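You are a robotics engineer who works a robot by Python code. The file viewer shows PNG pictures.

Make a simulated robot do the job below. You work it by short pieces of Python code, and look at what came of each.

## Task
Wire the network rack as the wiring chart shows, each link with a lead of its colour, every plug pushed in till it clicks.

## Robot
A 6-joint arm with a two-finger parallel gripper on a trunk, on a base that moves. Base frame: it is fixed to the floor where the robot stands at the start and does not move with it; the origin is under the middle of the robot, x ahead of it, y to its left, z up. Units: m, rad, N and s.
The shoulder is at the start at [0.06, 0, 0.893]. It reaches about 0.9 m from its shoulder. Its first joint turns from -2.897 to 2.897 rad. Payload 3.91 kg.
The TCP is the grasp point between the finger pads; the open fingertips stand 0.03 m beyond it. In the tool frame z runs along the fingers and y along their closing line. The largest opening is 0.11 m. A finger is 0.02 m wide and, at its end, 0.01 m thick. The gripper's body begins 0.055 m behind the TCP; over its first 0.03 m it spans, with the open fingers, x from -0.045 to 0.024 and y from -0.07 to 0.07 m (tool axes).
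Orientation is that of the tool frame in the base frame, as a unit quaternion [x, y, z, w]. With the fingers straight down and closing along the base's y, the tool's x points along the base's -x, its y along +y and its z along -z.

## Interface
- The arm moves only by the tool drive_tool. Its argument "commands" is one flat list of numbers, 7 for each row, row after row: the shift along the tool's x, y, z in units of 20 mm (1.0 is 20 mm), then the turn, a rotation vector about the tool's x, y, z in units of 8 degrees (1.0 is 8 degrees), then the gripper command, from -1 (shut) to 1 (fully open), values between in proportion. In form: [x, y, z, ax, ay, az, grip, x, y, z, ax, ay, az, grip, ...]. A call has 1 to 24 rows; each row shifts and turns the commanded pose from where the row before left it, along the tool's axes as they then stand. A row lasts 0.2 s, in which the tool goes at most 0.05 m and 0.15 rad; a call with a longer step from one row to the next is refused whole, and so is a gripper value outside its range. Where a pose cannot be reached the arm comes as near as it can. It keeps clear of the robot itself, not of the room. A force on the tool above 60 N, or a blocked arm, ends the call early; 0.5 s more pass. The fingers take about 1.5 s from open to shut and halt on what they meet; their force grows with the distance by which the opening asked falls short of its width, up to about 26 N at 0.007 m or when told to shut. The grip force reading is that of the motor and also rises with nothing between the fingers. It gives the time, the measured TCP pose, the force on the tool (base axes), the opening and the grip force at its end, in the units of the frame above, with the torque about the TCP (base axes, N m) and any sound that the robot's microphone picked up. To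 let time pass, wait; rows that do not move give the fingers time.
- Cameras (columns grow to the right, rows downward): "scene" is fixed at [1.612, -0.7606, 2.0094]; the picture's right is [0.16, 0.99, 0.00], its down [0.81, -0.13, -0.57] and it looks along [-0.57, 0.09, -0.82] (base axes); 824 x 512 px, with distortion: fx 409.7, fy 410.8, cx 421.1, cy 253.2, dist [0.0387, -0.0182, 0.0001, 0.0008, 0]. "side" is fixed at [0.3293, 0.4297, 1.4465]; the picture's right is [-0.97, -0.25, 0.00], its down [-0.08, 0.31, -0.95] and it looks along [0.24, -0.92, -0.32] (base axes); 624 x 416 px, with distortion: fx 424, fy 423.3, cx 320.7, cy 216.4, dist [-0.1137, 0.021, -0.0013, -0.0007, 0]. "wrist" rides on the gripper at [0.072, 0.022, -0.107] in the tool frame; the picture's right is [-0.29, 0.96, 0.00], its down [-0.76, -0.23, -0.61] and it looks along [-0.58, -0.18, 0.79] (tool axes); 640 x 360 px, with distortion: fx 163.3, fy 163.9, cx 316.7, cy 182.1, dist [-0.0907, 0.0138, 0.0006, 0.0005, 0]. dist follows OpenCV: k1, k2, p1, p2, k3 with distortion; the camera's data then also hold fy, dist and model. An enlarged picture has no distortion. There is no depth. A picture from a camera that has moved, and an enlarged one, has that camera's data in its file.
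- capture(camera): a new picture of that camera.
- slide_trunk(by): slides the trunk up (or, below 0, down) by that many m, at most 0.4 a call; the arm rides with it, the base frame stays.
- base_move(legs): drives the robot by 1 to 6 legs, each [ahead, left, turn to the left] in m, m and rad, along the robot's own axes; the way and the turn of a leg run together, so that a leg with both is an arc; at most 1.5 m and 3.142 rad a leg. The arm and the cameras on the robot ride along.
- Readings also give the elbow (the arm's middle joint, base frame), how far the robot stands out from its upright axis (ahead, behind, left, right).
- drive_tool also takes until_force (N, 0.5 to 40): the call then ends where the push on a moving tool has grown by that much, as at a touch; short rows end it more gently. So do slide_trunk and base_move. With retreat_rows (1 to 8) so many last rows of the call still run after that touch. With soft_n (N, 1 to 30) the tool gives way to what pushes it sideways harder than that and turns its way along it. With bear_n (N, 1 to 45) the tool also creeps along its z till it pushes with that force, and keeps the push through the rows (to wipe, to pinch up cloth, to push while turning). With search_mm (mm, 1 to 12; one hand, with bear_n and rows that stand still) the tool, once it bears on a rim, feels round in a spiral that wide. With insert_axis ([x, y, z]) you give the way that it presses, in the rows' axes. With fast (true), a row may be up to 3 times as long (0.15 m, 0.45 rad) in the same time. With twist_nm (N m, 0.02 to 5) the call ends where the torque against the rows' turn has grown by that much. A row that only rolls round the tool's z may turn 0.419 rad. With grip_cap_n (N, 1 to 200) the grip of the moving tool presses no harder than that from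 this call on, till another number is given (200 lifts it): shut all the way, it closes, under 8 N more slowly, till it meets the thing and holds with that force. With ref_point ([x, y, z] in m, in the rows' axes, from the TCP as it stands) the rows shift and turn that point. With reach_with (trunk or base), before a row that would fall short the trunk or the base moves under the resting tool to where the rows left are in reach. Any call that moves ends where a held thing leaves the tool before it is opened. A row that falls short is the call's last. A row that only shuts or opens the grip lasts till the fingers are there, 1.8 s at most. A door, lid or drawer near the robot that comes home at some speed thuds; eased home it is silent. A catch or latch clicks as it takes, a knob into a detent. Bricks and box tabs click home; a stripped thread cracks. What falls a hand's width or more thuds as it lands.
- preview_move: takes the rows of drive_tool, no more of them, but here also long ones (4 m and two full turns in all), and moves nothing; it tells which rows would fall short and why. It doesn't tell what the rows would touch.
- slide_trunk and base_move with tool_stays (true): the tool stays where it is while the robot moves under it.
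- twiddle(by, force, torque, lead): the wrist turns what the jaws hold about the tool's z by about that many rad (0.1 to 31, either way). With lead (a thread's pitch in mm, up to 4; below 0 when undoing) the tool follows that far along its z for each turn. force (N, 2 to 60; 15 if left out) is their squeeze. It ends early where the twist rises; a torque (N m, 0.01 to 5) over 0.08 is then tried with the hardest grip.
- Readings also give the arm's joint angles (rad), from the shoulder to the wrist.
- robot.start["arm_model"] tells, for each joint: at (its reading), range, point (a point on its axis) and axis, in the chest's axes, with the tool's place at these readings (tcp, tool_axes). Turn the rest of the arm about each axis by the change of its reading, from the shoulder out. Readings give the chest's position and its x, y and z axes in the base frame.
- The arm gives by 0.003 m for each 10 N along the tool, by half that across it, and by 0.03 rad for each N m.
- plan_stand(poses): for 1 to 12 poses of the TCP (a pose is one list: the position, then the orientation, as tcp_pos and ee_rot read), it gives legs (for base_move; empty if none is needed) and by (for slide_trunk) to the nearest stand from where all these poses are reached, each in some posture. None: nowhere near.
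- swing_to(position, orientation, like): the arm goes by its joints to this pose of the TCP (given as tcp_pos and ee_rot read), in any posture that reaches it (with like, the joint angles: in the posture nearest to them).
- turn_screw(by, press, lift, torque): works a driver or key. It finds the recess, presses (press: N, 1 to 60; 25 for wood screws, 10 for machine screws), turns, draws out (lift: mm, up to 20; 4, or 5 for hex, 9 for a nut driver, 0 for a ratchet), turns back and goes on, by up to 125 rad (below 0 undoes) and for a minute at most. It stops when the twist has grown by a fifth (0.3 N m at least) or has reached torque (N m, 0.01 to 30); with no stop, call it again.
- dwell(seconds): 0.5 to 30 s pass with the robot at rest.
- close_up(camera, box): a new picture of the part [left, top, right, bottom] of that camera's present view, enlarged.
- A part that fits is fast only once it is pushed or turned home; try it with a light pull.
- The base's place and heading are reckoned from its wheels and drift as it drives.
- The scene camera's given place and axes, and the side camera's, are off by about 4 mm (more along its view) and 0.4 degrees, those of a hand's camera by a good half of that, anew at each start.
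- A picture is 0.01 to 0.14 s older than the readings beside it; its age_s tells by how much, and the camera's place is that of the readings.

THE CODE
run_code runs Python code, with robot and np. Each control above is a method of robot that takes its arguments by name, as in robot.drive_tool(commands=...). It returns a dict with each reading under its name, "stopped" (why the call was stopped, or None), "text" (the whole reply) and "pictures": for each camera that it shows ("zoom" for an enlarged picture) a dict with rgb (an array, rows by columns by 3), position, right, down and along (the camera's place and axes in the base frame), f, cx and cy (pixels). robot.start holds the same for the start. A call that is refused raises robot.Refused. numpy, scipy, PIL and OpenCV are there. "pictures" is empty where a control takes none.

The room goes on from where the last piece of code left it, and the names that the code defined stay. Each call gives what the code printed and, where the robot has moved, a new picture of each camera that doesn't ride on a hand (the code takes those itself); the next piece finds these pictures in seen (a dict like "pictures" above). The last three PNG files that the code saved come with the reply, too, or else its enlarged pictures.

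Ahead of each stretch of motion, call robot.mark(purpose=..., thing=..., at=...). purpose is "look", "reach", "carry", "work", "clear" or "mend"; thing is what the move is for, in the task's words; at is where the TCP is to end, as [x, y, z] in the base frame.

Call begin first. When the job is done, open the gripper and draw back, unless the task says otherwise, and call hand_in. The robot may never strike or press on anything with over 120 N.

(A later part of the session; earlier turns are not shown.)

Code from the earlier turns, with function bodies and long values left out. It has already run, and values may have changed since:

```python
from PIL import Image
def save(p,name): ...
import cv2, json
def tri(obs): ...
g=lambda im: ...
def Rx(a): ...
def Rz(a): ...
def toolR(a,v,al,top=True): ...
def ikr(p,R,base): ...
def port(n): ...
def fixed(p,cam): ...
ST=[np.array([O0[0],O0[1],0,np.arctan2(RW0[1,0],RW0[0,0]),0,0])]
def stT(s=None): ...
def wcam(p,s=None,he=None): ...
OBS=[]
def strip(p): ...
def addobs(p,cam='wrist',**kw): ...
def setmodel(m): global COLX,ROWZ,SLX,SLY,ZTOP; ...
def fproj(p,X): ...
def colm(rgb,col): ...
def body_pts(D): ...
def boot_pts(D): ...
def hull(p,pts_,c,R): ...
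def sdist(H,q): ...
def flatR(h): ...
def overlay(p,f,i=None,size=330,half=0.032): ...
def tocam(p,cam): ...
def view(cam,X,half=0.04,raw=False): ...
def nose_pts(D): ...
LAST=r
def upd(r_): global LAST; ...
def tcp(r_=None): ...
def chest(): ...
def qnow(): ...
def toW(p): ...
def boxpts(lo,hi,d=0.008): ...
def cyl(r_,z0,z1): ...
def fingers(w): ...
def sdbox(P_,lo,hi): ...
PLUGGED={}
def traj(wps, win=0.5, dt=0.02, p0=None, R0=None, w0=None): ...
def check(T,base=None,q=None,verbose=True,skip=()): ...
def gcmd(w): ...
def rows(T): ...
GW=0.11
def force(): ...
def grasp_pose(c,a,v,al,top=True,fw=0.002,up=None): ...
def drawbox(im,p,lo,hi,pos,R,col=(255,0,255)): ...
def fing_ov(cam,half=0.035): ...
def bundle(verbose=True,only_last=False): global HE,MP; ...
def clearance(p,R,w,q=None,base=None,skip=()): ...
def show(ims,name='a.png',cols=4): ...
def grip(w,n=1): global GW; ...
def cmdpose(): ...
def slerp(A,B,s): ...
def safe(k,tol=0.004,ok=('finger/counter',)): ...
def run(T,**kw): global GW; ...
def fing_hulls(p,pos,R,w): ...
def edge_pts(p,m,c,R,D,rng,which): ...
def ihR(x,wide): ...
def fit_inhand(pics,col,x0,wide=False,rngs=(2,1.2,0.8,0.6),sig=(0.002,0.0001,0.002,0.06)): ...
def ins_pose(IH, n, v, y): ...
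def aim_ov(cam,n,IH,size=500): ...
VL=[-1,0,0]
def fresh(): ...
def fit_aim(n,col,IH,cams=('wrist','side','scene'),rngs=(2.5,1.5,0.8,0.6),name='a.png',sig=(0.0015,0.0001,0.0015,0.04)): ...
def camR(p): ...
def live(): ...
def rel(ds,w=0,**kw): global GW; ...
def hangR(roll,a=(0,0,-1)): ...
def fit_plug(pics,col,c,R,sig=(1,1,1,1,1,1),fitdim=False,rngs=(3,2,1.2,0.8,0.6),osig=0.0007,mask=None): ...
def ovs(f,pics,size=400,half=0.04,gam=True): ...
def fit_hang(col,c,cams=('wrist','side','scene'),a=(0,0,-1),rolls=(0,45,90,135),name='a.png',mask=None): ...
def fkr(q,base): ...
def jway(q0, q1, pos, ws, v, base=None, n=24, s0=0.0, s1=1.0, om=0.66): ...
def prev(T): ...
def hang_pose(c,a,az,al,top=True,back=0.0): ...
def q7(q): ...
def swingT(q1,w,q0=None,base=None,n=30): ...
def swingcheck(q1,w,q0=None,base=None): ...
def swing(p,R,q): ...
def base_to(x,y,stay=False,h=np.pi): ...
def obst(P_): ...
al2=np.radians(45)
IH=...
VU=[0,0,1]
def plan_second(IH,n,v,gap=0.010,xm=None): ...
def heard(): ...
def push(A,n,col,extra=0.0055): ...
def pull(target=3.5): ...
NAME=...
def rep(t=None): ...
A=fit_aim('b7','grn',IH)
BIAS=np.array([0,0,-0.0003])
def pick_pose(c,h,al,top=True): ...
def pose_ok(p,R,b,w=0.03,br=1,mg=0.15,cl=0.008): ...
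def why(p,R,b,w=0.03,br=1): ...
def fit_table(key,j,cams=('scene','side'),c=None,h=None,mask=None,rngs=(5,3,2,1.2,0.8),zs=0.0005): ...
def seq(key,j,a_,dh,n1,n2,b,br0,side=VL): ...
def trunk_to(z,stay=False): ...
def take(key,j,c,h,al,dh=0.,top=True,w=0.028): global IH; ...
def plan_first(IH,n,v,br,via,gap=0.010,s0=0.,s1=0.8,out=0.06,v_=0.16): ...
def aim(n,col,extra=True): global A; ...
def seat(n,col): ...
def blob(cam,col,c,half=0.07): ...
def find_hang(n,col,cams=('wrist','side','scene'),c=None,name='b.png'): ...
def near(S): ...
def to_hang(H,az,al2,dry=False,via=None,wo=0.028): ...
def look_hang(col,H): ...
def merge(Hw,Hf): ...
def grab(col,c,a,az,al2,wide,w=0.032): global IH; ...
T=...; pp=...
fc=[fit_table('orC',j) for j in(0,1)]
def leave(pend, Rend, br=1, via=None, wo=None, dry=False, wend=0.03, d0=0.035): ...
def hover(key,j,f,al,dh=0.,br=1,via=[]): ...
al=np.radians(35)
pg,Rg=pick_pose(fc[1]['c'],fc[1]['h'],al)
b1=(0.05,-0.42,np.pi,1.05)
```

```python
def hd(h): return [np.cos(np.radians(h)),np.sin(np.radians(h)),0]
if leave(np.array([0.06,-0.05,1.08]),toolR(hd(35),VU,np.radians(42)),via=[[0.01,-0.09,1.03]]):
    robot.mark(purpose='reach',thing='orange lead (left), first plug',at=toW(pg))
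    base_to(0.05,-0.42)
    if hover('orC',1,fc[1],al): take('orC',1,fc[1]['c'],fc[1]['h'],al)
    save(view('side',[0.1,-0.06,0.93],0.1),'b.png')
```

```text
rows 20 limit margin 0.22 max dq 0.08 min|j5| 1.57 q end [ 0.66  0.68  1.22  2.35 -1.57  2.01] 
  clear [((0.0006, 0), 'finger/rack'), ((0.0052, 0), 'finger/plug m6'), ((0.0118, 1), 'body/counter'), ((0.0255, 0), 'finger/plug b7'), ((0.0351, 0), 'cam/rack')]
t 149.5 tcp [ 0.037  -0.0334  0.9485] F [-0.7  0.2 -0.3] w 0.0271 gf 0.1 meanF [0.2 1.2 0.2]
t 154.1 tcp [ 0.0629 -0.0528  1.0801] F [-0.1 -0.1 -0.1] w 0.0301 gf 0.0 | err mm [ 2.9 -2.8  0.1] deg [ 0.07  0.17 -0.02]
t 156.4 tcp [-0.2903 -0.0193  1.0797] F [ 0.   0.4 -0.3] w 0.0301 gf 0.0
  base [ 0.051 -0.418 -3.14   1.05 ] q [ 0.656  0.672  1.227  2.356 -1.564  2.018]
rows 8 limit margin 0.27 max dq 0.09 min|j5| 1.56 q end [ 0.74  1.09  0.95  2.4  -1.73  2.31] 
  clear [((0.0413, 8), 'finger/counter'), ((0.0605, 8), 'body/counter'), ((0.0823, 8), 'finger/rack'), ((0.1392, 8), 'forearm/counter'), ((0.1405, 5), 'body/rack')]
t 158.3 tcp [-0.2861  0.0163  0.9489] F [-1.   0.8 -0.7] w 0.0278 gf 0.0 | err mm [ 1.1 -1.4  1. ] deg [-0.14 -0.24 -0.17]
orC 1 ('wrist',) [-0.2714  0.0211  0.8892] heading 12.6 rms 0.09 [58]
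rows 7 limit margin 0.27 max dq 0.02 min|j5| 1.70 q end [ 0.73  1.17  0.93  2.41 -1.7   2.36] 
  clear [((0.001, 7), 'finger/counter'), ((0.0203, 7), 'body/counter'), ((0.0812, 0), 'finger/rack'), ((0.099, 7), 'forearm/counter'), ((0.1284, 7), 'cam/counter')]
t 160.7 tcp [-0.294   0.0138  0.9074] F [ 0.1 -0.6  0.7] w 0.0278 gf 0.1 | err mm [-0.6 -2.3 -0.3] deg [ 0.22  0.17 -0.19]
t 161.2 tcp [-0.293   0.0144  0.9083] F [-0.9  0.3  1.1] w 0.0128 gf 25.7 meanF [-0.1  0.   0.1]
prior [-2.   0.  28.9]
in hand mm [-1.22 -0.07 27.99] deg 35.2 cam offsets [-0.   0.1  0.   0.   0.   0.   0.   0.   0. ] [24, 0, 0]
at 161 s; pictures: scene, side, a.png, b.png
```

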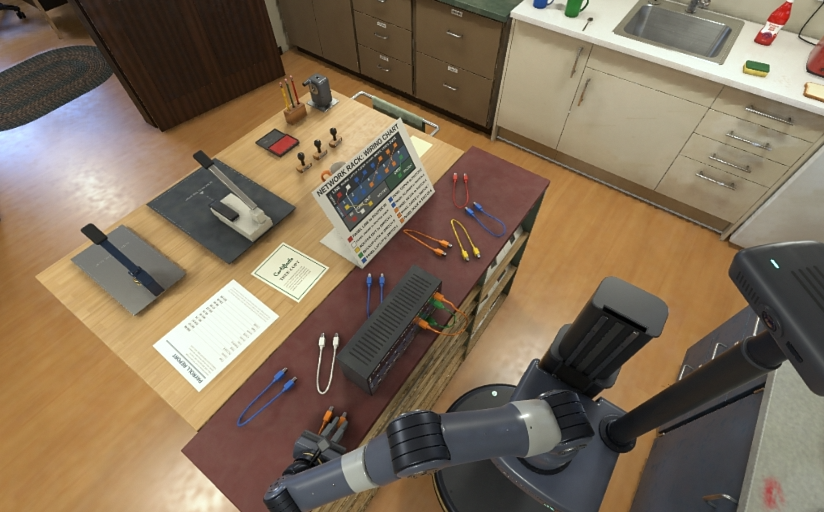

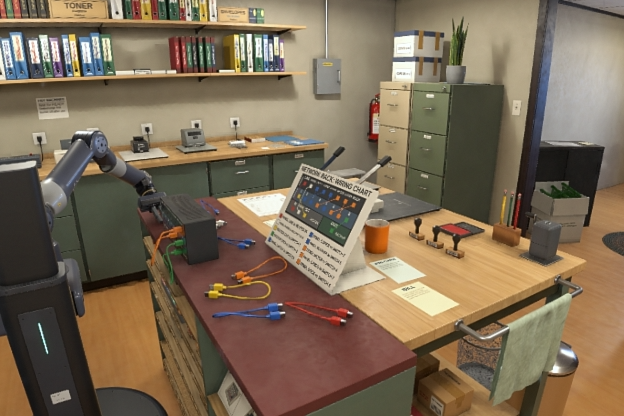

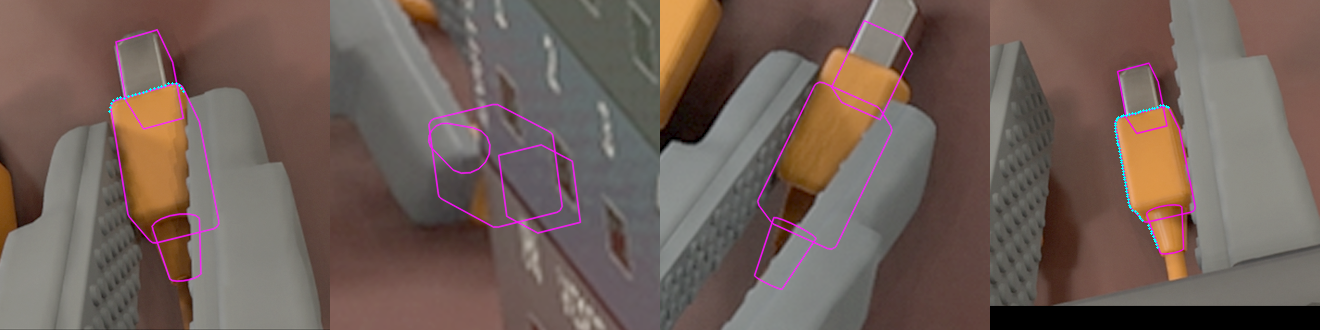

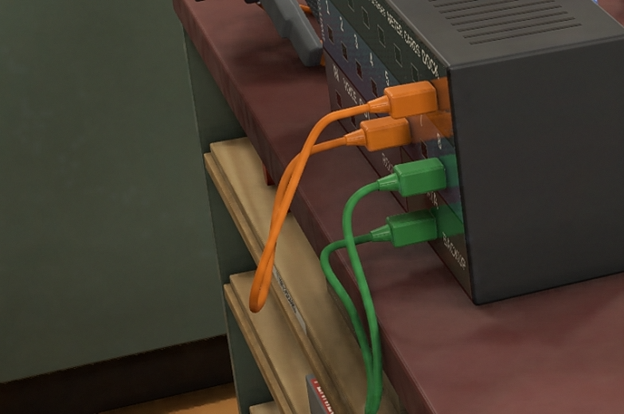

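```python
def lift(via,Rend,br=1,v=0.15):
    p0,R0=live(); b=chest(); st=p0+[0,0,0.04]; S=ikr(np.array(via[-1]),Rend,b)
    if not S: print('far'); return False
    W=jway(near(ikr(st,R0,b)),S[br],[st]+via,(0,0),v,om=0.68,n=16)
    T=traj([(st,R0,0,0.1)]+W,win=0.5); k=check(T)
    if not safe(k): print('not run'); return False
    run(T); return not LAST['stopped']
def carry(n,v,col,br=1,via=[],near_=[[0,-0.06,0.02],[0,-0.015,0]],gap=0.010,dry=False):
    b=chest(); p0,R0=live(); pp,Ri=ins_pose(IH,n,v,-0.0251-gap); pp=pp+BIAS; mid=pp+near_[0]; S=ikr(mid,Ri,b)
    W=jway(near(ikr(p0,R0,b)),S[br],[p0]+via+[mid],(0,0),0.16,om=0.68)
    T=traj(W+[(pp+d,Ri,0,0.08) for d in near_[1:]]+[(pp,Ri,0,0.05)],win=0.5); k=check(T)
    if dry or not safe(k,0.003): print('not run'); return False
    robot.mark(purpose='carry',thing='plug to '+NAME[n],at=toW(pp+[0,0.023,0])); run(T)
    if LAST['stopped']: return False
    aim(n,col); return True
pp,Ri=ins_pose(IH,'m7',VL,-0.0126)
robot.mark(purpose='carry',thing='orange lead, first plug to SWITCH 7',at=toW(pp))
if lift([[-0.28,0.02,1.17],[-0.28,-0.08,1.24]],toolR(hd(60),Rz(np.radians(60))@Rx(-0.7)@np.array([0,0,1.]),np.radians(35))):
    base_to(0.36,-0.46)
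    carry('m7',VL,'or',via=[[0.03,-0.135,1.05]],near_=[[-0.012,-0.03,0.045],[0,-0.006,0.025]],gap=0.012)
```

```text
rows 18 limit margin 0.07 max dq 0.10 min|j5| 1.70 q end [ 0.5   0.49  1.15  2.09 -1.93  1.05] 
  clear [((0.0007, 0), 'finger/counter'), ((0.0198, 0), 'body/counter'), ((0.0864, 7), 'finger/rack'), ((0.0984, 0), 'forearm/counter'), ((0.1279, 0), 'cam/counter')]
t 165.2 tcp [-0.2793 -0.0819  1.2402] F [ 0.1 -1.1 -0.2] w 0.0127 gf 26.2 | err mm [ 0.7 -1.9  0.2] deg [0.   0.16 0.17]
t 167.6 tcp [ 0.0375 -0.1197  1.2401] F [-0.9  0.3  0.7] w 0.0127 gf 25.8
  base [ 0.367 -0.456  3.141  1.05 ] q [ 0.503  0.49   1.155  2.096 -1.93   1.051]
rows 17 limit margin 0.08 max dq 0.08 min|j5| 1.58 q end [ 0.58  1.03  1.66  1.6  -1.58  1.12] 
  clear [((0.0187, 17), 'finger/plug m6'), ((0.0269, 17), 'finger/plug m8'), ((0.028, 17), 'finger/plug b7'), ((0.029, 17), 'finger/rack'), ((0.0315, 14), 'finger/plug t8')]
t 171.5 tcp [ 0.0772 -0.0596  0.948 ] F [ 0.5 -0.1 -0.4] w 0.0127 gf 26.3 | err mm [-0.5 -0.3  0.8] deg [ 0.16  0.24 -0.02]
aim: tip-port mm [  3.5 -11.3   0. ] nose dir [-0.02   1.     0.003] wide dir [-1.    -0.02   0.002] | in hand [-1.4 -0.1 28.4] 36.3 | tool corr [ 4.1 -2.1 -0.6] [ 0.12 -0.08 -0.03] [] [23, 60, 45]
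at 173 s; pictures: scene, side, a.png, b.png
```

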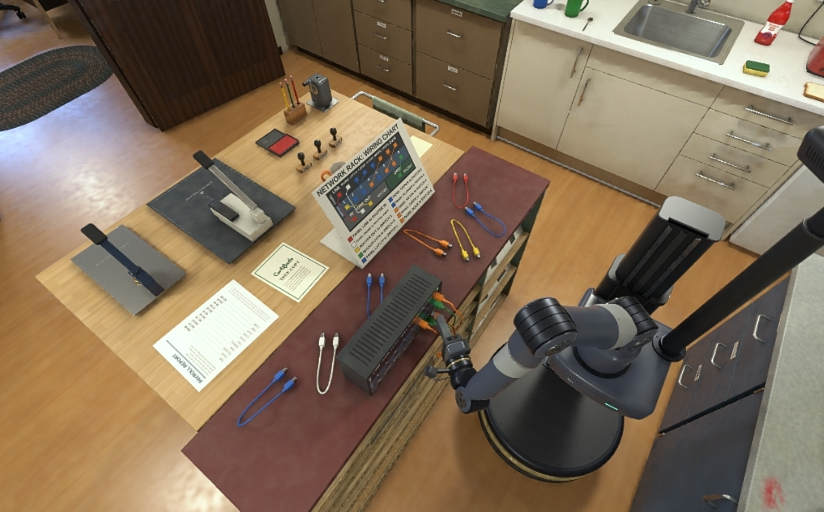

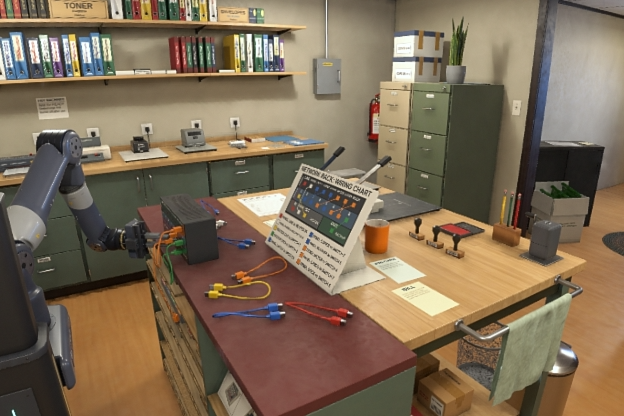

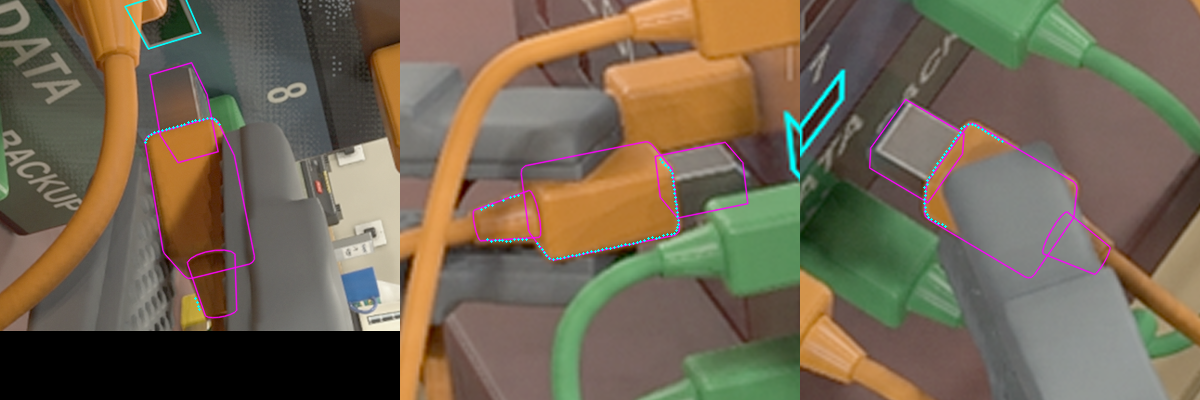

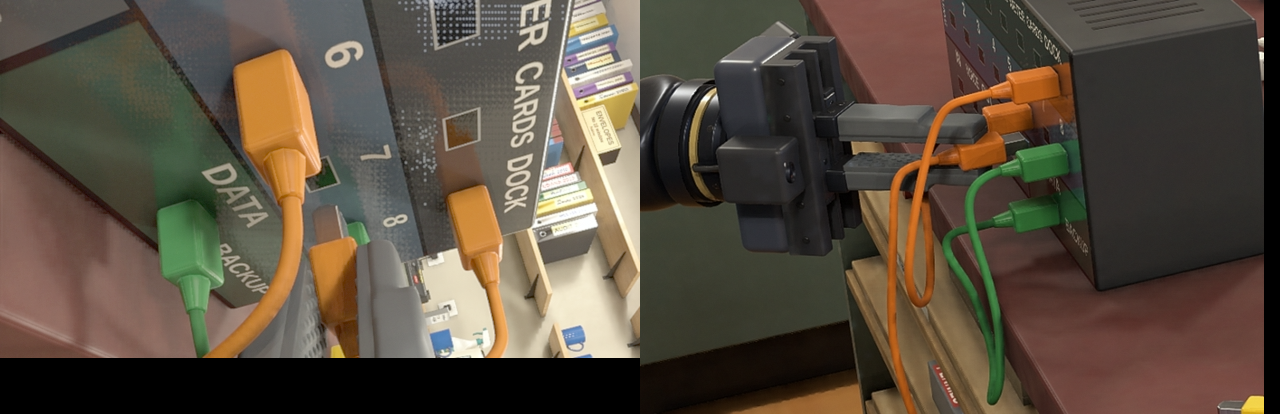

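```python
def shiftST(dp): ST[-1][:3]-=stT()[0]@np.asarray(dp)
def aim(n,col,extra=True):
    global A
    live(); A=fit_aim(n,col,IH,rngs=(7,4,2,1))
    if np.linalg.norm(A['dp'])>0.002: shiftST(A['dp']); live(); A=fit_aim(n,col,IH,rngs=(3,1.5,0.8))
    if len(A['F'])>=2: addobs(A['pv']['raw'],pth=0.42); OBS[-1][3]=[f for f in OBS[-1][3] if f[0] not in PLUGGED]; bundle(False,True)
    if extra: show([g(A['pv']['rgb']),view('side',port(n)+[0,-0.05,-0.03],0.1)['rgb']],'b.png',2)
aim('m7','or',False)
```

```text
aim: tip-port mm [  3.7 -11.6   0.3] nose dir [-0.013  1.     0.003] wide dir [-1.    -0.013  0.002] | in hand [-1.3 -0.1 28.4] 35.9 | tool corr [ 4.3 -2.1 -0.6] [ 0.13 -0.06 -0.04] [] [24, 60, 45]
aim: tip-port mm [  3.6 -11.6   0.3] nose dir [-0.023  1.     0.008] wide dir [-1.    -0.023  0.004] | in hand [-1.2 -0.1 28.2] 36.5 | tool corr [ 0.4  0.1 -0.2] [ 0.4   0.05 -0.06] ['t7'] [24, 60, 44]
at 180 s; pictures: a.png
```

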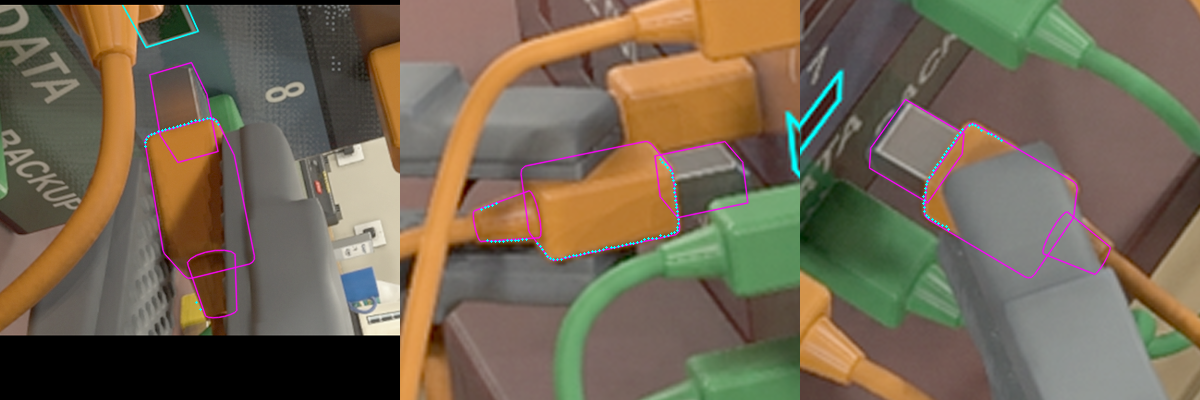

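```python
if seat('m7','or'): H=find_hang('m7','or',c=port('m7')+[0,-0.08,-0.28])
save(view('side',[0.1,-0.06,0.82],0.18),'c.png')
```

```text
t 182.7 tcp [ 0.0759 -0.0376  0.947 ] F [  0.4 -16.   -3.7] w 0.0128 gf 26.0
   > heard: snap
t 183.6 tcp [ 0.0762 -0.0378  0.9468] F [-0.9  3.   1. ] w 0.0128 gf 26.2 meanF [-0.4  2.2  0.8]
aim: tip-port mm [ 0.3 13.1 -0.1] nose dir [-0.015  1.     0.002] wide dir [-1.    -0.015 -0.003] | in hand [-1.5 -0.  28.9] 35.9 | tool corr [0.9 0.7 0.6] [ 0.01 -0.08 -0.01] ['t6', 't7'] [5, 16, 19]
SEATED m7 SWITCH 7
['wrist', 'side', 'scene']
[ 0.127  -0.036   0.6962] [array([ 152.5, -158.6]), array([ 67.1, -48.8]), array([101.3, 122.7])]
hang [ 0.1239 -0.032   0.7029] a [ 0.08  0.28 -0.96] wide az -2 rms 0.004 [0, 29, 0]
hang [ 0.1253 -0.0306  0.7006] a [ 0.05  0.48 -0.87] wide az 98 rms 0.370 [0, 12, 0]
at 186 s; pictures: scene, side, a.png, b.png, c.png
```

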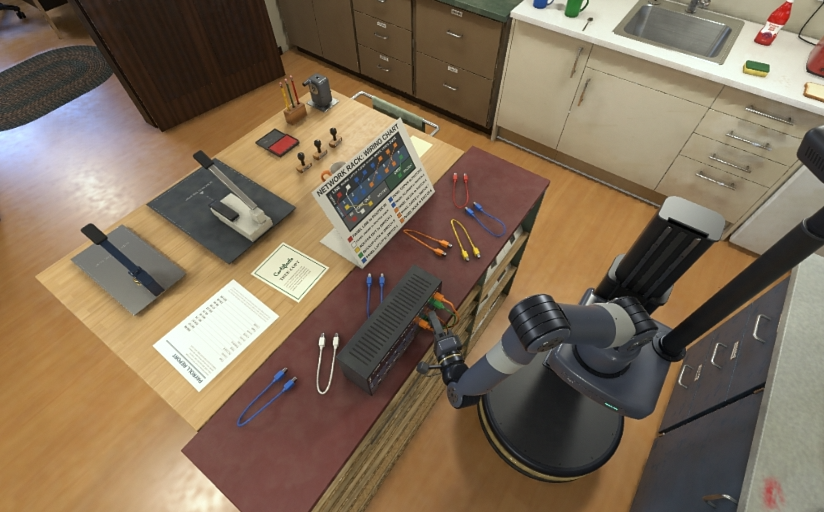

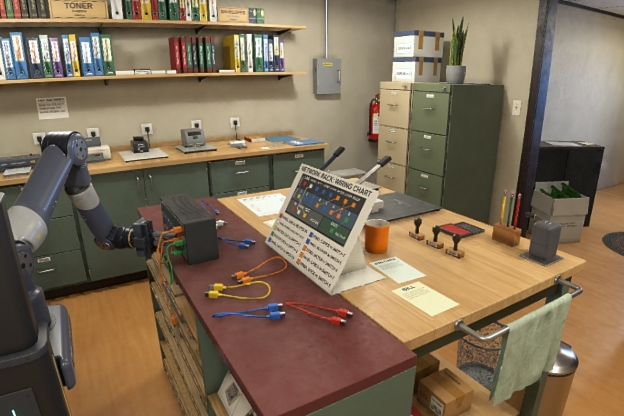

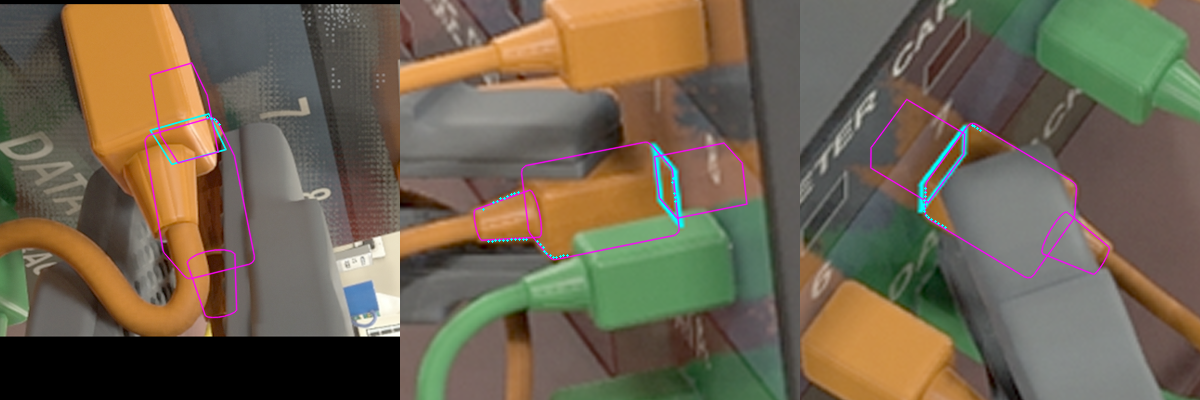

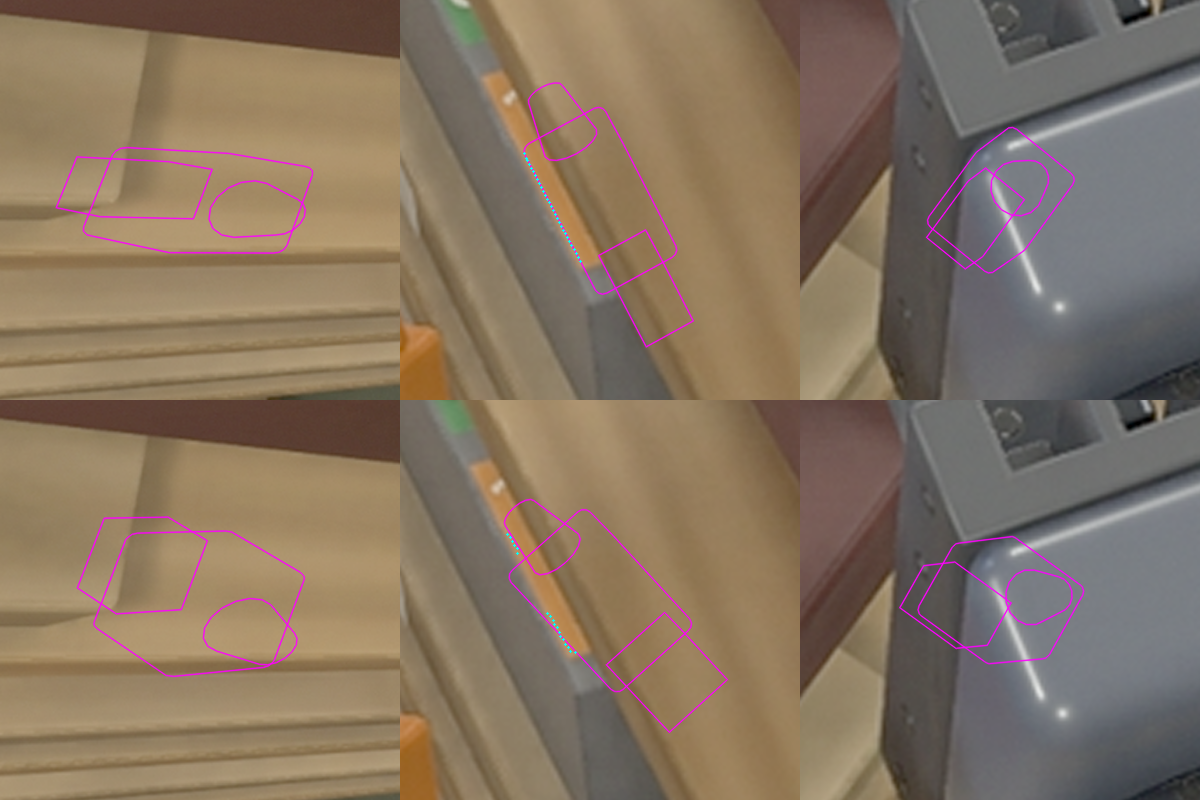

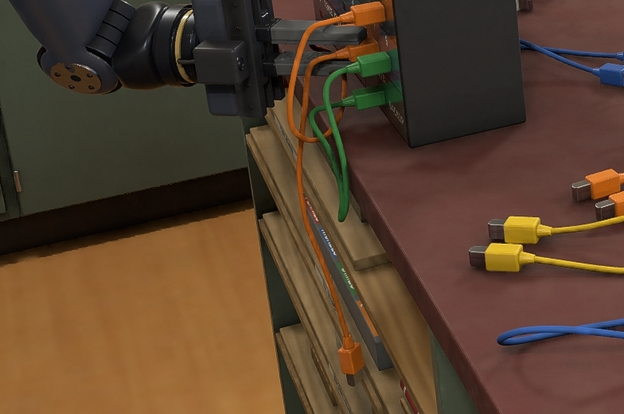

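```python
def half_way(n,az=75,s=0.55,x=None):
    pre,Ra=hang_pose(port(n)+[0.01,-0.07,-0.285],[0,0.05,-1],np.radians(az),al2,back=0.05); p0,R0=live(); b=chest()
    q0=near(ikr(p0,R0,b)); q1=ikr(pre,Ra,b)[1]; pe=np.array([pre[0]-0.02 if x is None else x,-0.18,pre[2]+0.08])
    W=jway(q0,q0+(q1-q0)*s,[p0,pe],(0,0),0.2,n=4); return leave(pe,W[-1][1],via=[[pe[0]-0.01,-0.16,p0[2]-0.02]],wend=0.04)
def blobs(cam,col,c,half=0.07):
    v=view(cam,c,half); m=(colm(v['rgb'],col)>0.75).astype('u1'); pxmm=v['f']/((c-v['position'])@v['along'])*0.001
    d=cv2.distanceTransform(m,cv2.DIST_L2,5); n,lab,st,cen=cv2.connectedComponentsWithStats((d>4.5*pxmm).astype('u1'))
    return v,[cen[i] for i in range(1,n) if st[i,4]<400*pxmm**2]
def find_hang(n,col,cams=('wrist','side','scene'),c=None,name='a.png'):
    c=port(n)+[0.0,-0.07,-0.285] if c is None else c; B={}
    for cm in cams:
        try: B[cm]=blobs(cm,col,c)
        except Exception as e_: print(cm,'no view')
    cand=[]; ks=list(B)
    for i,a in enumerate(ks):
        for b_ in ks[i+1:]:
            for u in B[a][1]:
                for v in B[b_][1]:
                    X,e=tri([(B[a][0],*u),(B[b_][0],*v)]); err=max(np.linalg.norm(e_)*np.linalg.norm(X-B[k_][0]['position'])/B[k_][0]['f'] for e_,k_ in zip(e,(a,b_)))
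                    if err<0.004 and np.linalg.norm(X-c)<0.08 and X[1]<-0.042: cand.append((err,X,a,b_))
    if not cand: print('not found'); show([B[k_][0]['rgb'] for k_ in ks],name,2); return None
    cand.sort(key=lambda t:t[0]); X=cand[0][1]; use=sorted({k_ for t in cand if np.linalg.norm(t[1]-X)<0.01 for k_ in t[2:]}); print(use,X)
    return fit_hang(col,X,use,name=name,mask=True if 'wrist' in use else None)
if half_way('m7'):
    robot.dwell(seconds=1.0); live(); H=find_hang('m7','or'); save(view('side',[0.1,-0.06,0.82],0.18),'b.png')
```

```text
rows 16 limit margin 0.40 max dq 0.08 min|j5| 1.16 q end [ 0.33  1.19  1.99  1.37 -1.16  0.48] 
  clear [((0.0053, 2), 'finger/plug m7'), ((0.0056, 0), 'finger/rack'), ((0.0086, 0), 'finger/plug m6'), ((0.015, 2), 'finger/plug b7'), ((0.0185, 0), 'body/counter')]
t 186.5 tcp [ 0.0777 -0.0375  0.9485] F [ 0.  -1.1 -0.1] w 0.0271 gf 0.0 meanF [ 0.1  0.3 -0.6]
t 190.1 tcp [ 0.0693 -0.1842  0.7954] F [-0.4  0.3 -0.4] w 0.0391 gf 0.0 | err mm [-0.9 -4.2  1.1] deg [-0.13  0.21 -0.4 ]
['scene', 'side', 'wrist'] [ 0.1117 -0.057   0.6649]
hang [ 0.1081 -0.0651  0.6727] a [ 0.06  0.02 -1.  ] wide az 131 rms 0.263 [87, 100, 113]
hang [ 0.103  -0.076   0.6793] a [ 0.09  0.06 -0.99] wide az 41 rms 0.372 [83, 97, 102]
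at 191 s; pictures: scene, side, a.png, b.png
```

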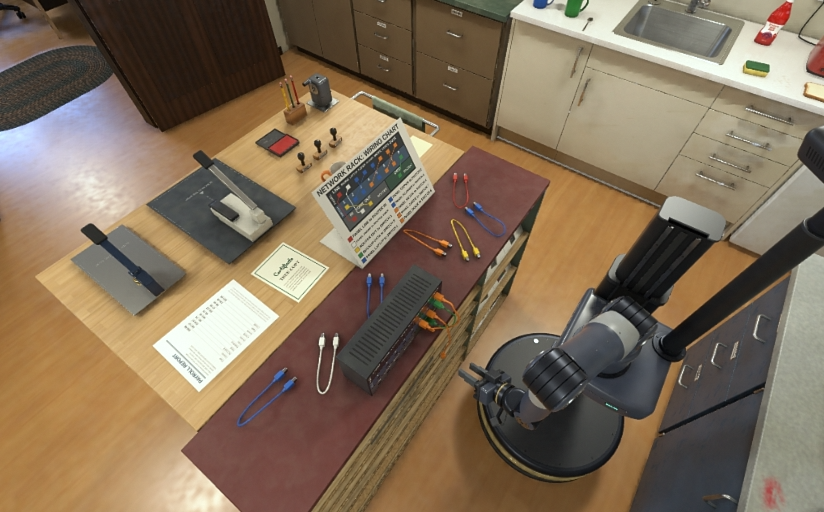

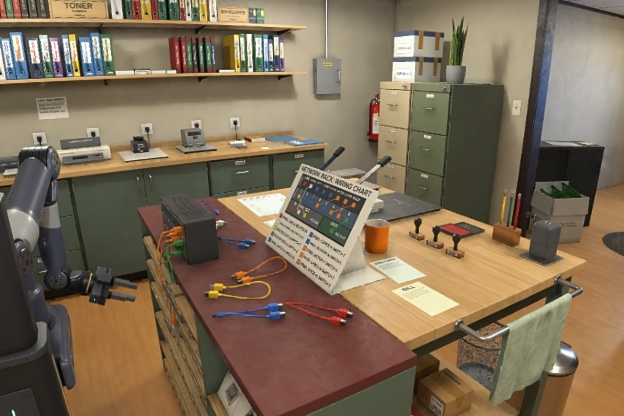

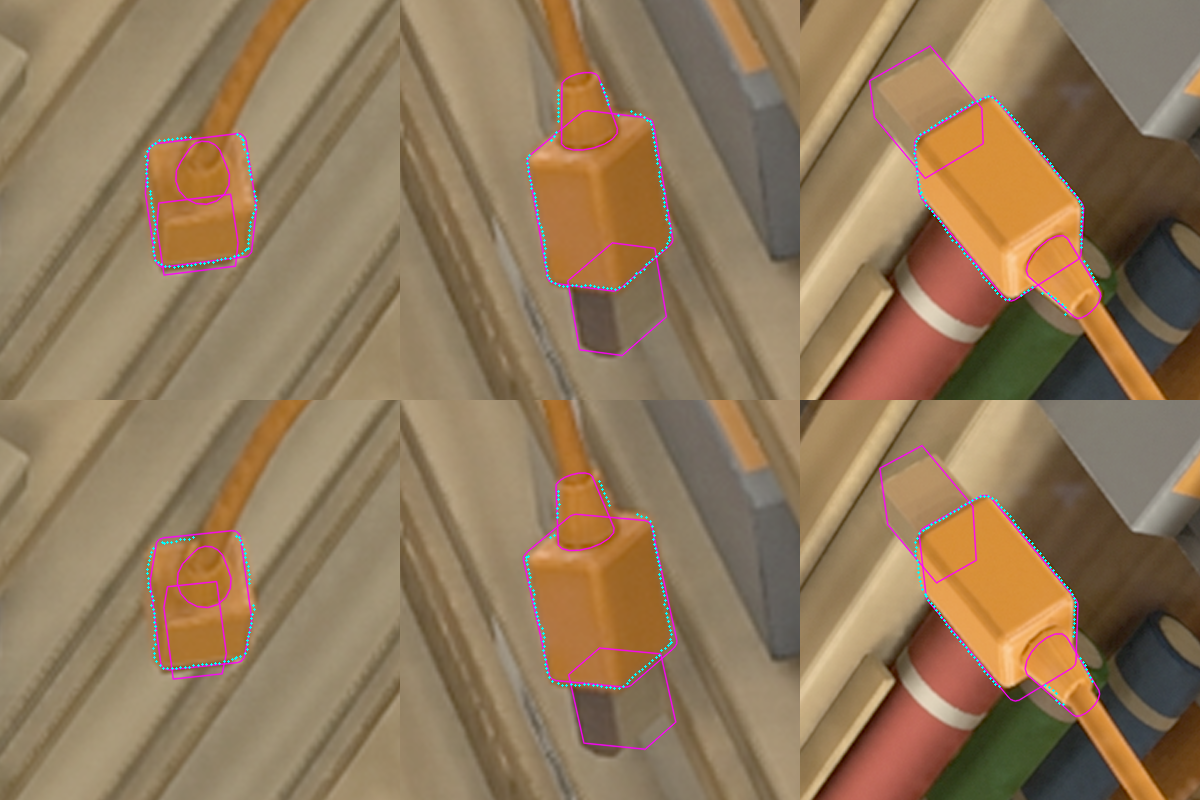

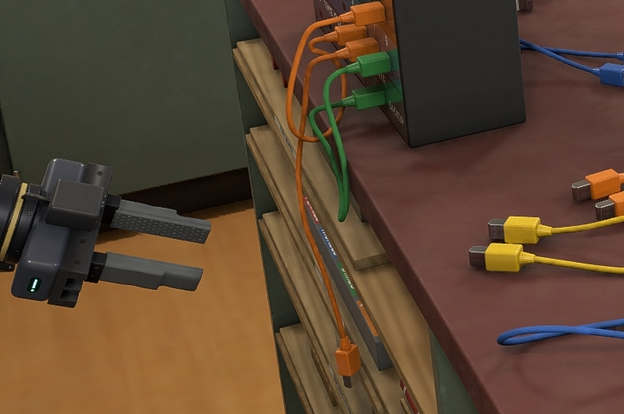

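```python
YS=-0.034
def hover_hang(H,az,w=0.03):
    p0,R0=live(); b=chest(); pre,Ra=hang_pose(H['c'],H['R'][:,0],az,al2,back=0.045); S=ikr(pre,Ra,b)
    T=traj(jway(near(ikr(p0,R0,b)),S[1],[p0,pre],(GW,w),0.15,om=0.68,n=8),win=0.4); k=check(T)
    if not safe(k): print('not run'); return False
    robot.mark(purpose='reach',thing='second plug of the lead',at=toW(pre+Ra[:,2]*0.045)); run(T); return not LAST['stopped']
H=fit_hang('or',np.array([0.1117,-0.057,0.6649]),('side','scene'),rolls=(131,),name=None)
az=np.radians(110)
if hover_hang(H,az):
    Hw,Hf=look_hang('or',H); c=merge(Hw,Hf); Image.open('a.png').save('b.png')
    if np.linalg.norm(c-Hf['c'])<0.005 and grab('or',c,Hf['R'][:,0],az,al2,False,w=0.029):
        T,pp,Ri=plan_second(IH,'t7',VL); k=check(T)
```

```text
hang [ 0.1094 -0.0577  0.6671] a [ 0.07  0.02 -1.  ] wide az 133 rms 0.302 [99, 88]
rows 10 limit margin 0.59 max dq 0.16 min|j5| 0.92 q end [ 0.96  1.26  2.03  0.29 -0.92 -0.04] 
  clear [((0.039, 10), 'finger/counter'), ((0.0756, 10), 'body/counter'), ((0.1359, 10), 'body/rack'), ((0.1367, 10), 'body/plug b7'), ((0.1456, 10), 'forearm/counter')]
t 193.6 tcp [ 0.1239 -0.1104  0.717 ] F [ 0.3 -0.1  0. ] w 0.0309 gf 0.0 | err mm [-0.1 -2.  -1.5] deg [ 0.04 -0.19  0.03]
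hang [ 0.1081 -0.0567  0.6632] a [ 0.06  0.02 -1.  ] wide az 133 rms 0.286 [101, 85]
hang [ 0.1093 -0.0611  0.6705] a [ 0.06  0.04 -1.  ] wide az 131 rms 0.105 [104]
merged [ 0.1082 -0.0548  0.668 ] shift from fixed [0.  1.9 4.8]
at 194 s; pictures: scene, side, a.png, b.png
```

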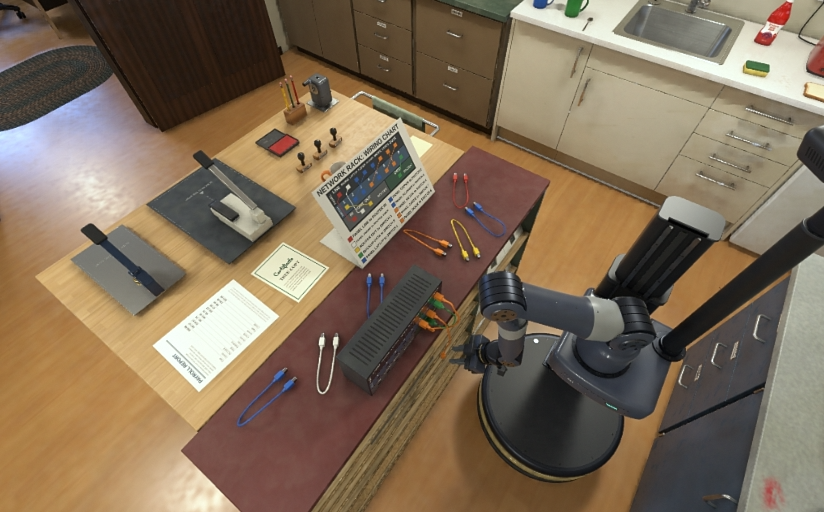

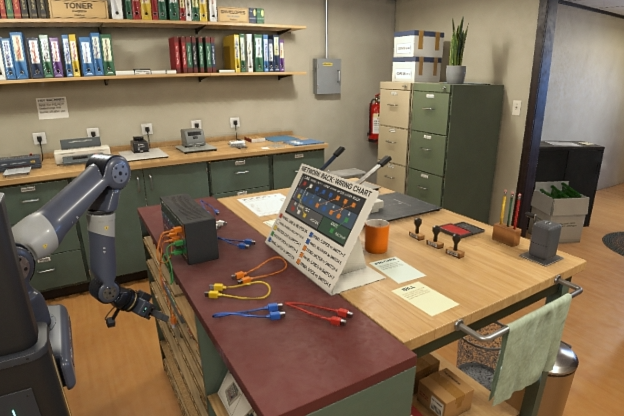

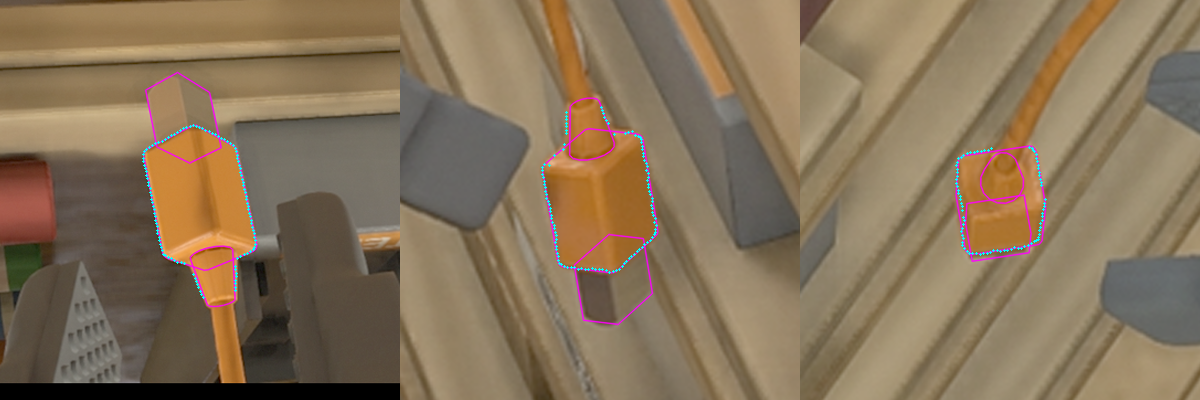

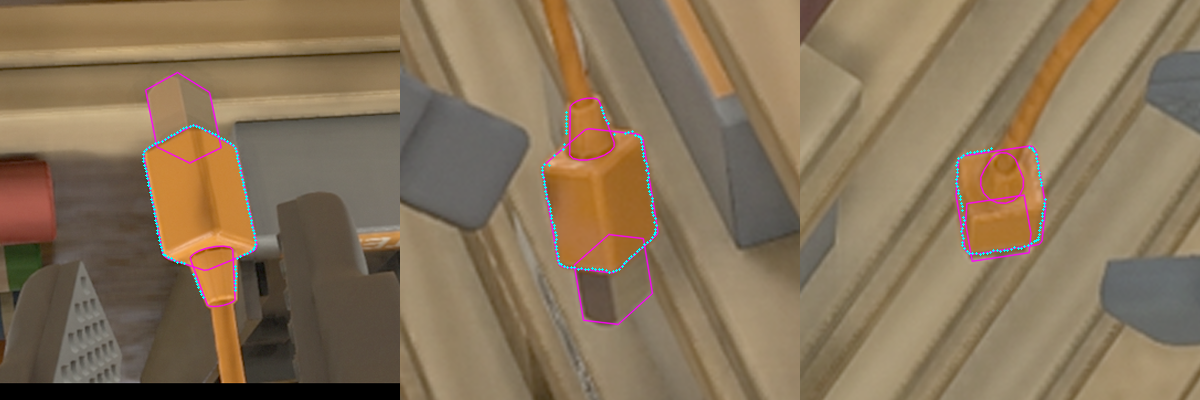

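```python
def cen_obs(f): return [(p,*fproj(p,c_[None])[0]) for p,c_ in zip(f['pics'],f['cs'])]
def merge(Hw,Hf):
    cf,e=tri(cen_obs(Hf)); o=Hw['pics'][0]['position']; d=Hw['c']-o; d/=np.linalg.norm(d); c=o+d*((cf-o)@d); Hf['ct']=cf
    print('fixed',cf,e,'merged',c,'shift',np.round((c-cf)*1000,1)); return c
c=merge(Hw,Hf)
if np.linalg.norm(c-Hf['ct'])<0.005 and grab('or',c,Hw['R'][:,0],az,al2,False,w=0.029):
    T,pp,Ri=plan_second(IH,'t7',VL); k=check(T)
```

```text
fixed [ 0.1103 -0.0578  0.6682] [array([ 0.5, -0.2]), array([0.4, 0.3])] merged [ 0.1087 -0.0578  0.6692] shift [-1.6  0.1  0.9]
rows 6 limit margin 0.62 max dq 0.03 min|j5| 0.90 q end [ 0.99  1.35  1.89  0.27 -0.9  -0.06] 
  clear [((0.0083, 6), 'finger/counter'), ((0.0466, 6), 'body/counter'), ((0.1166, 6), 'forearm/counter'), ((0.1265, 6), 'forearm/plug t8'), ((0.1302, 6), 'forearm/plug m8')]
t 195.8 tcp [ 0.1139 -0.0765  0.6888] F [-0.1  0.4 -0.5] w 0.0291 gf 0.0 | err mm [-0.7  1.2  1.5] deg [-0.14  0.02  0.01]
t 196.3 tcp [ 0.115  -0.0783  0.6883] F [ 0.2  0.2 -0.3] w 0.0175 gf 25.9 meanF [-0.3  0.  -0.2]
prior [ 0.6  0.  26.7]
UNEXPECTED WIDTH
in hand mm [ 0.45 -0.5  27.03] deg 43.8 cam offsets [ 0.1  0.  -0.  -0.2 -0.2  0.3 -1.4  1.  -0.1] [25, 5, 19]
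at 196 s; pictures: scene, side, a.png
```

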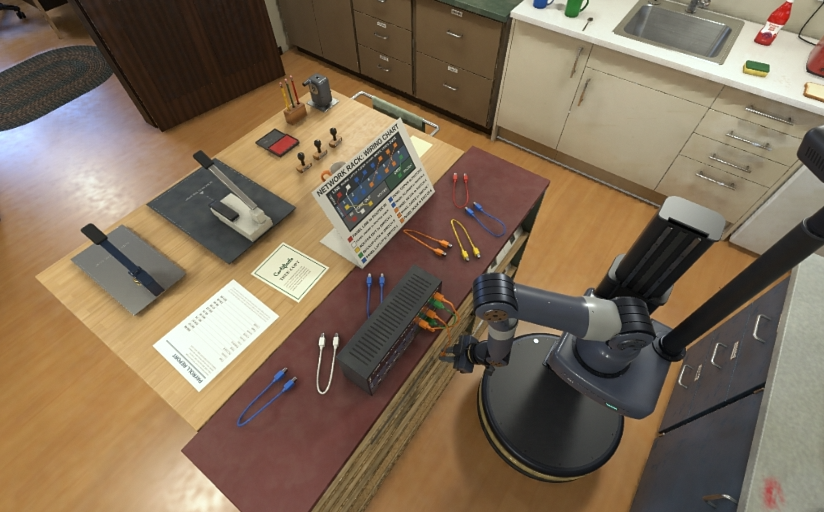

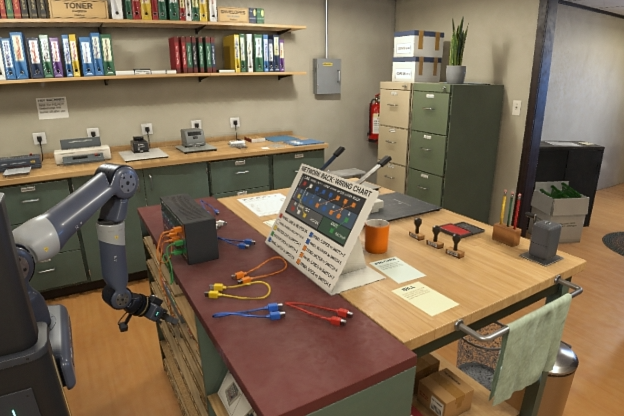

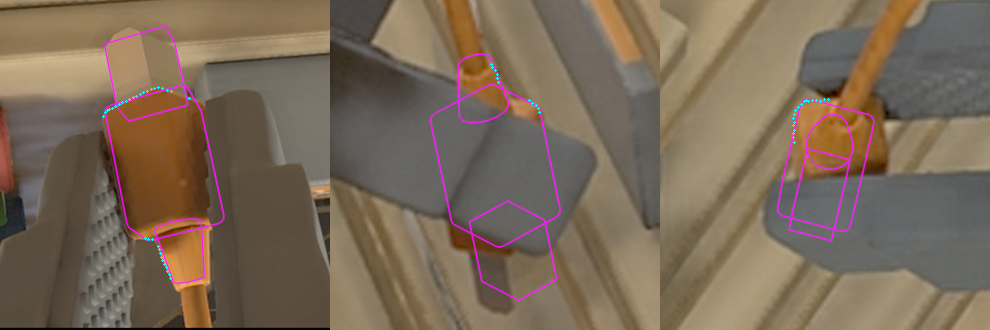

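```python
upd(robot.dwell(seconds=0.5)); rep(); p0,R0=live()
Hw=fit_hang('or',c,('wrist',),Hw['R'][:,0],(131,),name='a.png',mask=True)
for a_ in(122,127,131):
    for up in(0,0.002):
        pa,Ra=hang_pose(c,Hw['R'][:,0],np.radians(a_),al2); pa=pa-up*np.array(hd(a_)); print(a_,up,sorted([(round(v,4),k_) for k_,v in clearance(pa,Ra,0.024).items()])[:2],ikr(pa,Ra,chest())[1])
```

```text
t 196.8 tcp [ 0.115  -0.0783  0.6883] F [-0.1  0.1  0.4] w 0.0175 gf 25.9 meanF [ 0.5  0.1 -0.5]
hang [ 0.1089 -0.0599  0.6702] a [ 0.03  0.05 -1.  ] wide az 135 rms 0.054 [26]
122 0 [(0.0064, 'finger/counter'), (0.0347, 'body/counter')] [ 1.1275  1.3504  1.9095 -0.0601 -0.9266 -0.0817]
122 0.002 [(0.0081, 'finger/counter'), (0.0364, 'body/counter')] [ 1.1284  1.3517  1.9146 -0.0605 -0.933  -0.0823]
127 0 [(0.0051, 'finger/counter'), (0.0286, 'body/counter')] [ 1.1782  1.3463  1.9041 -0.1841 -0.9109 -0.1022]
127 0.002 [(0.0067, 'finger/counter'), (0.0302, 'body/counter')] [ 1.18    1.3475  1.9091 -0.1848 -0.917  -0.1039]
131 0 [(0.0043, 'finger/counter'), (0.0237, 'body/counter')] [ 1.217   1.3423  1.8962 -0.2843 -0.893  -0.1142]
131 0.002 [(0.0058, 'finger/counter'), (0.0252, 'body/counter')] [ 1.2195  1.3434  1.9011 -0.2853 -0.8987 -0.1166]
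at 197 s; pictures: scene, side, a.png
```

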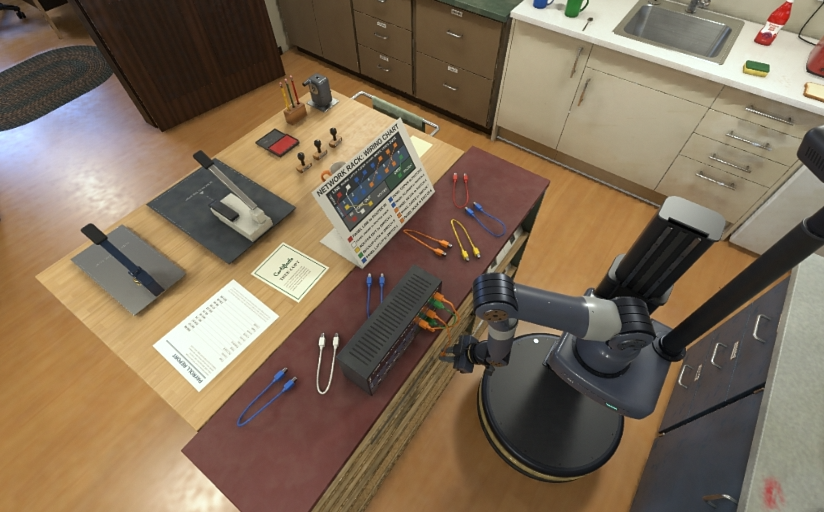

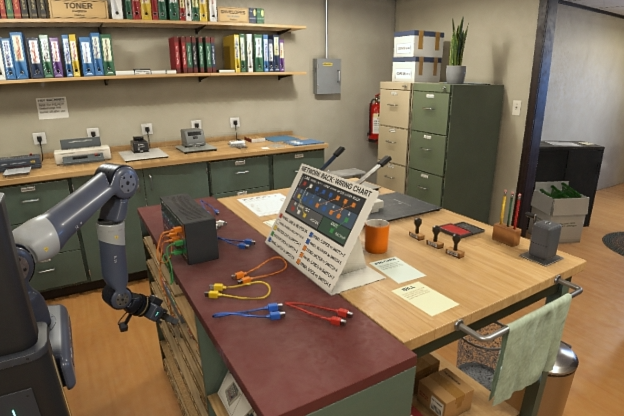

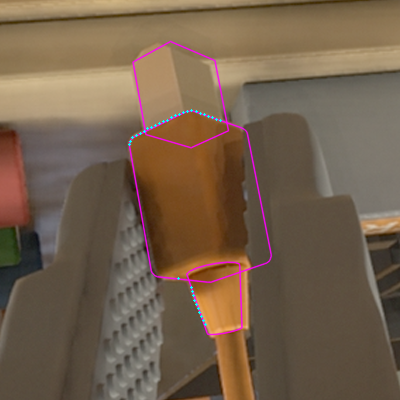

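```python
az=np.radians(131); pa,Ra=hang_pose(c,Hw['R'][:,0],az,al2)
T=traj([(pa,Ra,0.024,0.05,0.45)],w0=0.024,win=0.3); k=check(T)
def inhand(col,c,al2,wide):
    global IH
    p,R=live(); x0=np.r_[R.T@(c-p),al2]; x0[1]=0; print('prior',np.round(x0[:3]*1000,1))
    pics=[view(cm,p+R@x0[:3],0.03) for cm in('wrist','side','scene')]; IH=fit_inhand(pics,col,x0,wide,rngs=(3,2,1.2,0.8),sig=(0.002,0.0002,0.002,0.07)); show([g(i) for i in IH['ims']])
if safe(k,0.003):
    robot.mark(purpose='mend',thing='orange lead, second plug',at=toW(pa))
    grip(0.024); run(T); robot.dwell(seconds=0.5); grip(0); inhand('or',c,al2,False)
    T,pp,Ri=plan_second(IH,'t7',VL); k=check(T)
```

```text
rows 6 limit margin 0.72 max dq 0.12 min|j5| 0.89 q end [ 1.22  1.34  1.9  -0.28 -0.89 -0.11] 
  clear [((0.0043, 6), 'finger/counter'), ((0.0237, 6), 'body/counter'), ((0.0876, 6), 'forearm/counter'), ((0.1128, 5), 'forearm/plug t8'), ((0.117, 6), 'forearm/plug m8')]
t 197.5 tcp [ 0.115  -0.0783  0.6885] F [0.4 0.1 0.5] w 0.0234 gf 0.1 meanF [ 0.2 -0.3 -0.4]
t 199.0 tcp [ 0.1241 -0.075   0.6867] F [-0.7  0.  -0.5] w 0.0234 gf 0.0 | err mm [ 2.  -0.3 -1.3] deg [-0.04 -0.15  0.08]
t 200.3 tcp [ 0.1238 -0.0745  0.6872] F [-0.6 -0.  -0.2] w 0.0128 gf 26.0 meanF [ 0.1 -0.1 -0.2]
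prior [-1.5  0.  28.6]
in hand mm [-1.05 -0.17 27.22] deg 49.4 cam offsets [ 0.   0.  -0.   0.   0.1  0.   1.3  1.5  0.3] [23, 0, 39]
rows 29 limit margin 0.24 max dq 0.15 min|j5| 0.89 q end [ 0.61  1.    1.46  1.77 -1.73  0.91] 
  clear [((0.0114, 0), 'finger/counter'), ((0.0228, 0), 'body/counter'), ((0.0249, 29), 'finger/rack'), ((0.0272, 29), 'finger/plug t8'), ((0.0278, 29), 'finger/plug m7')]
at 200 s; pictures: scene, side, a.png
```

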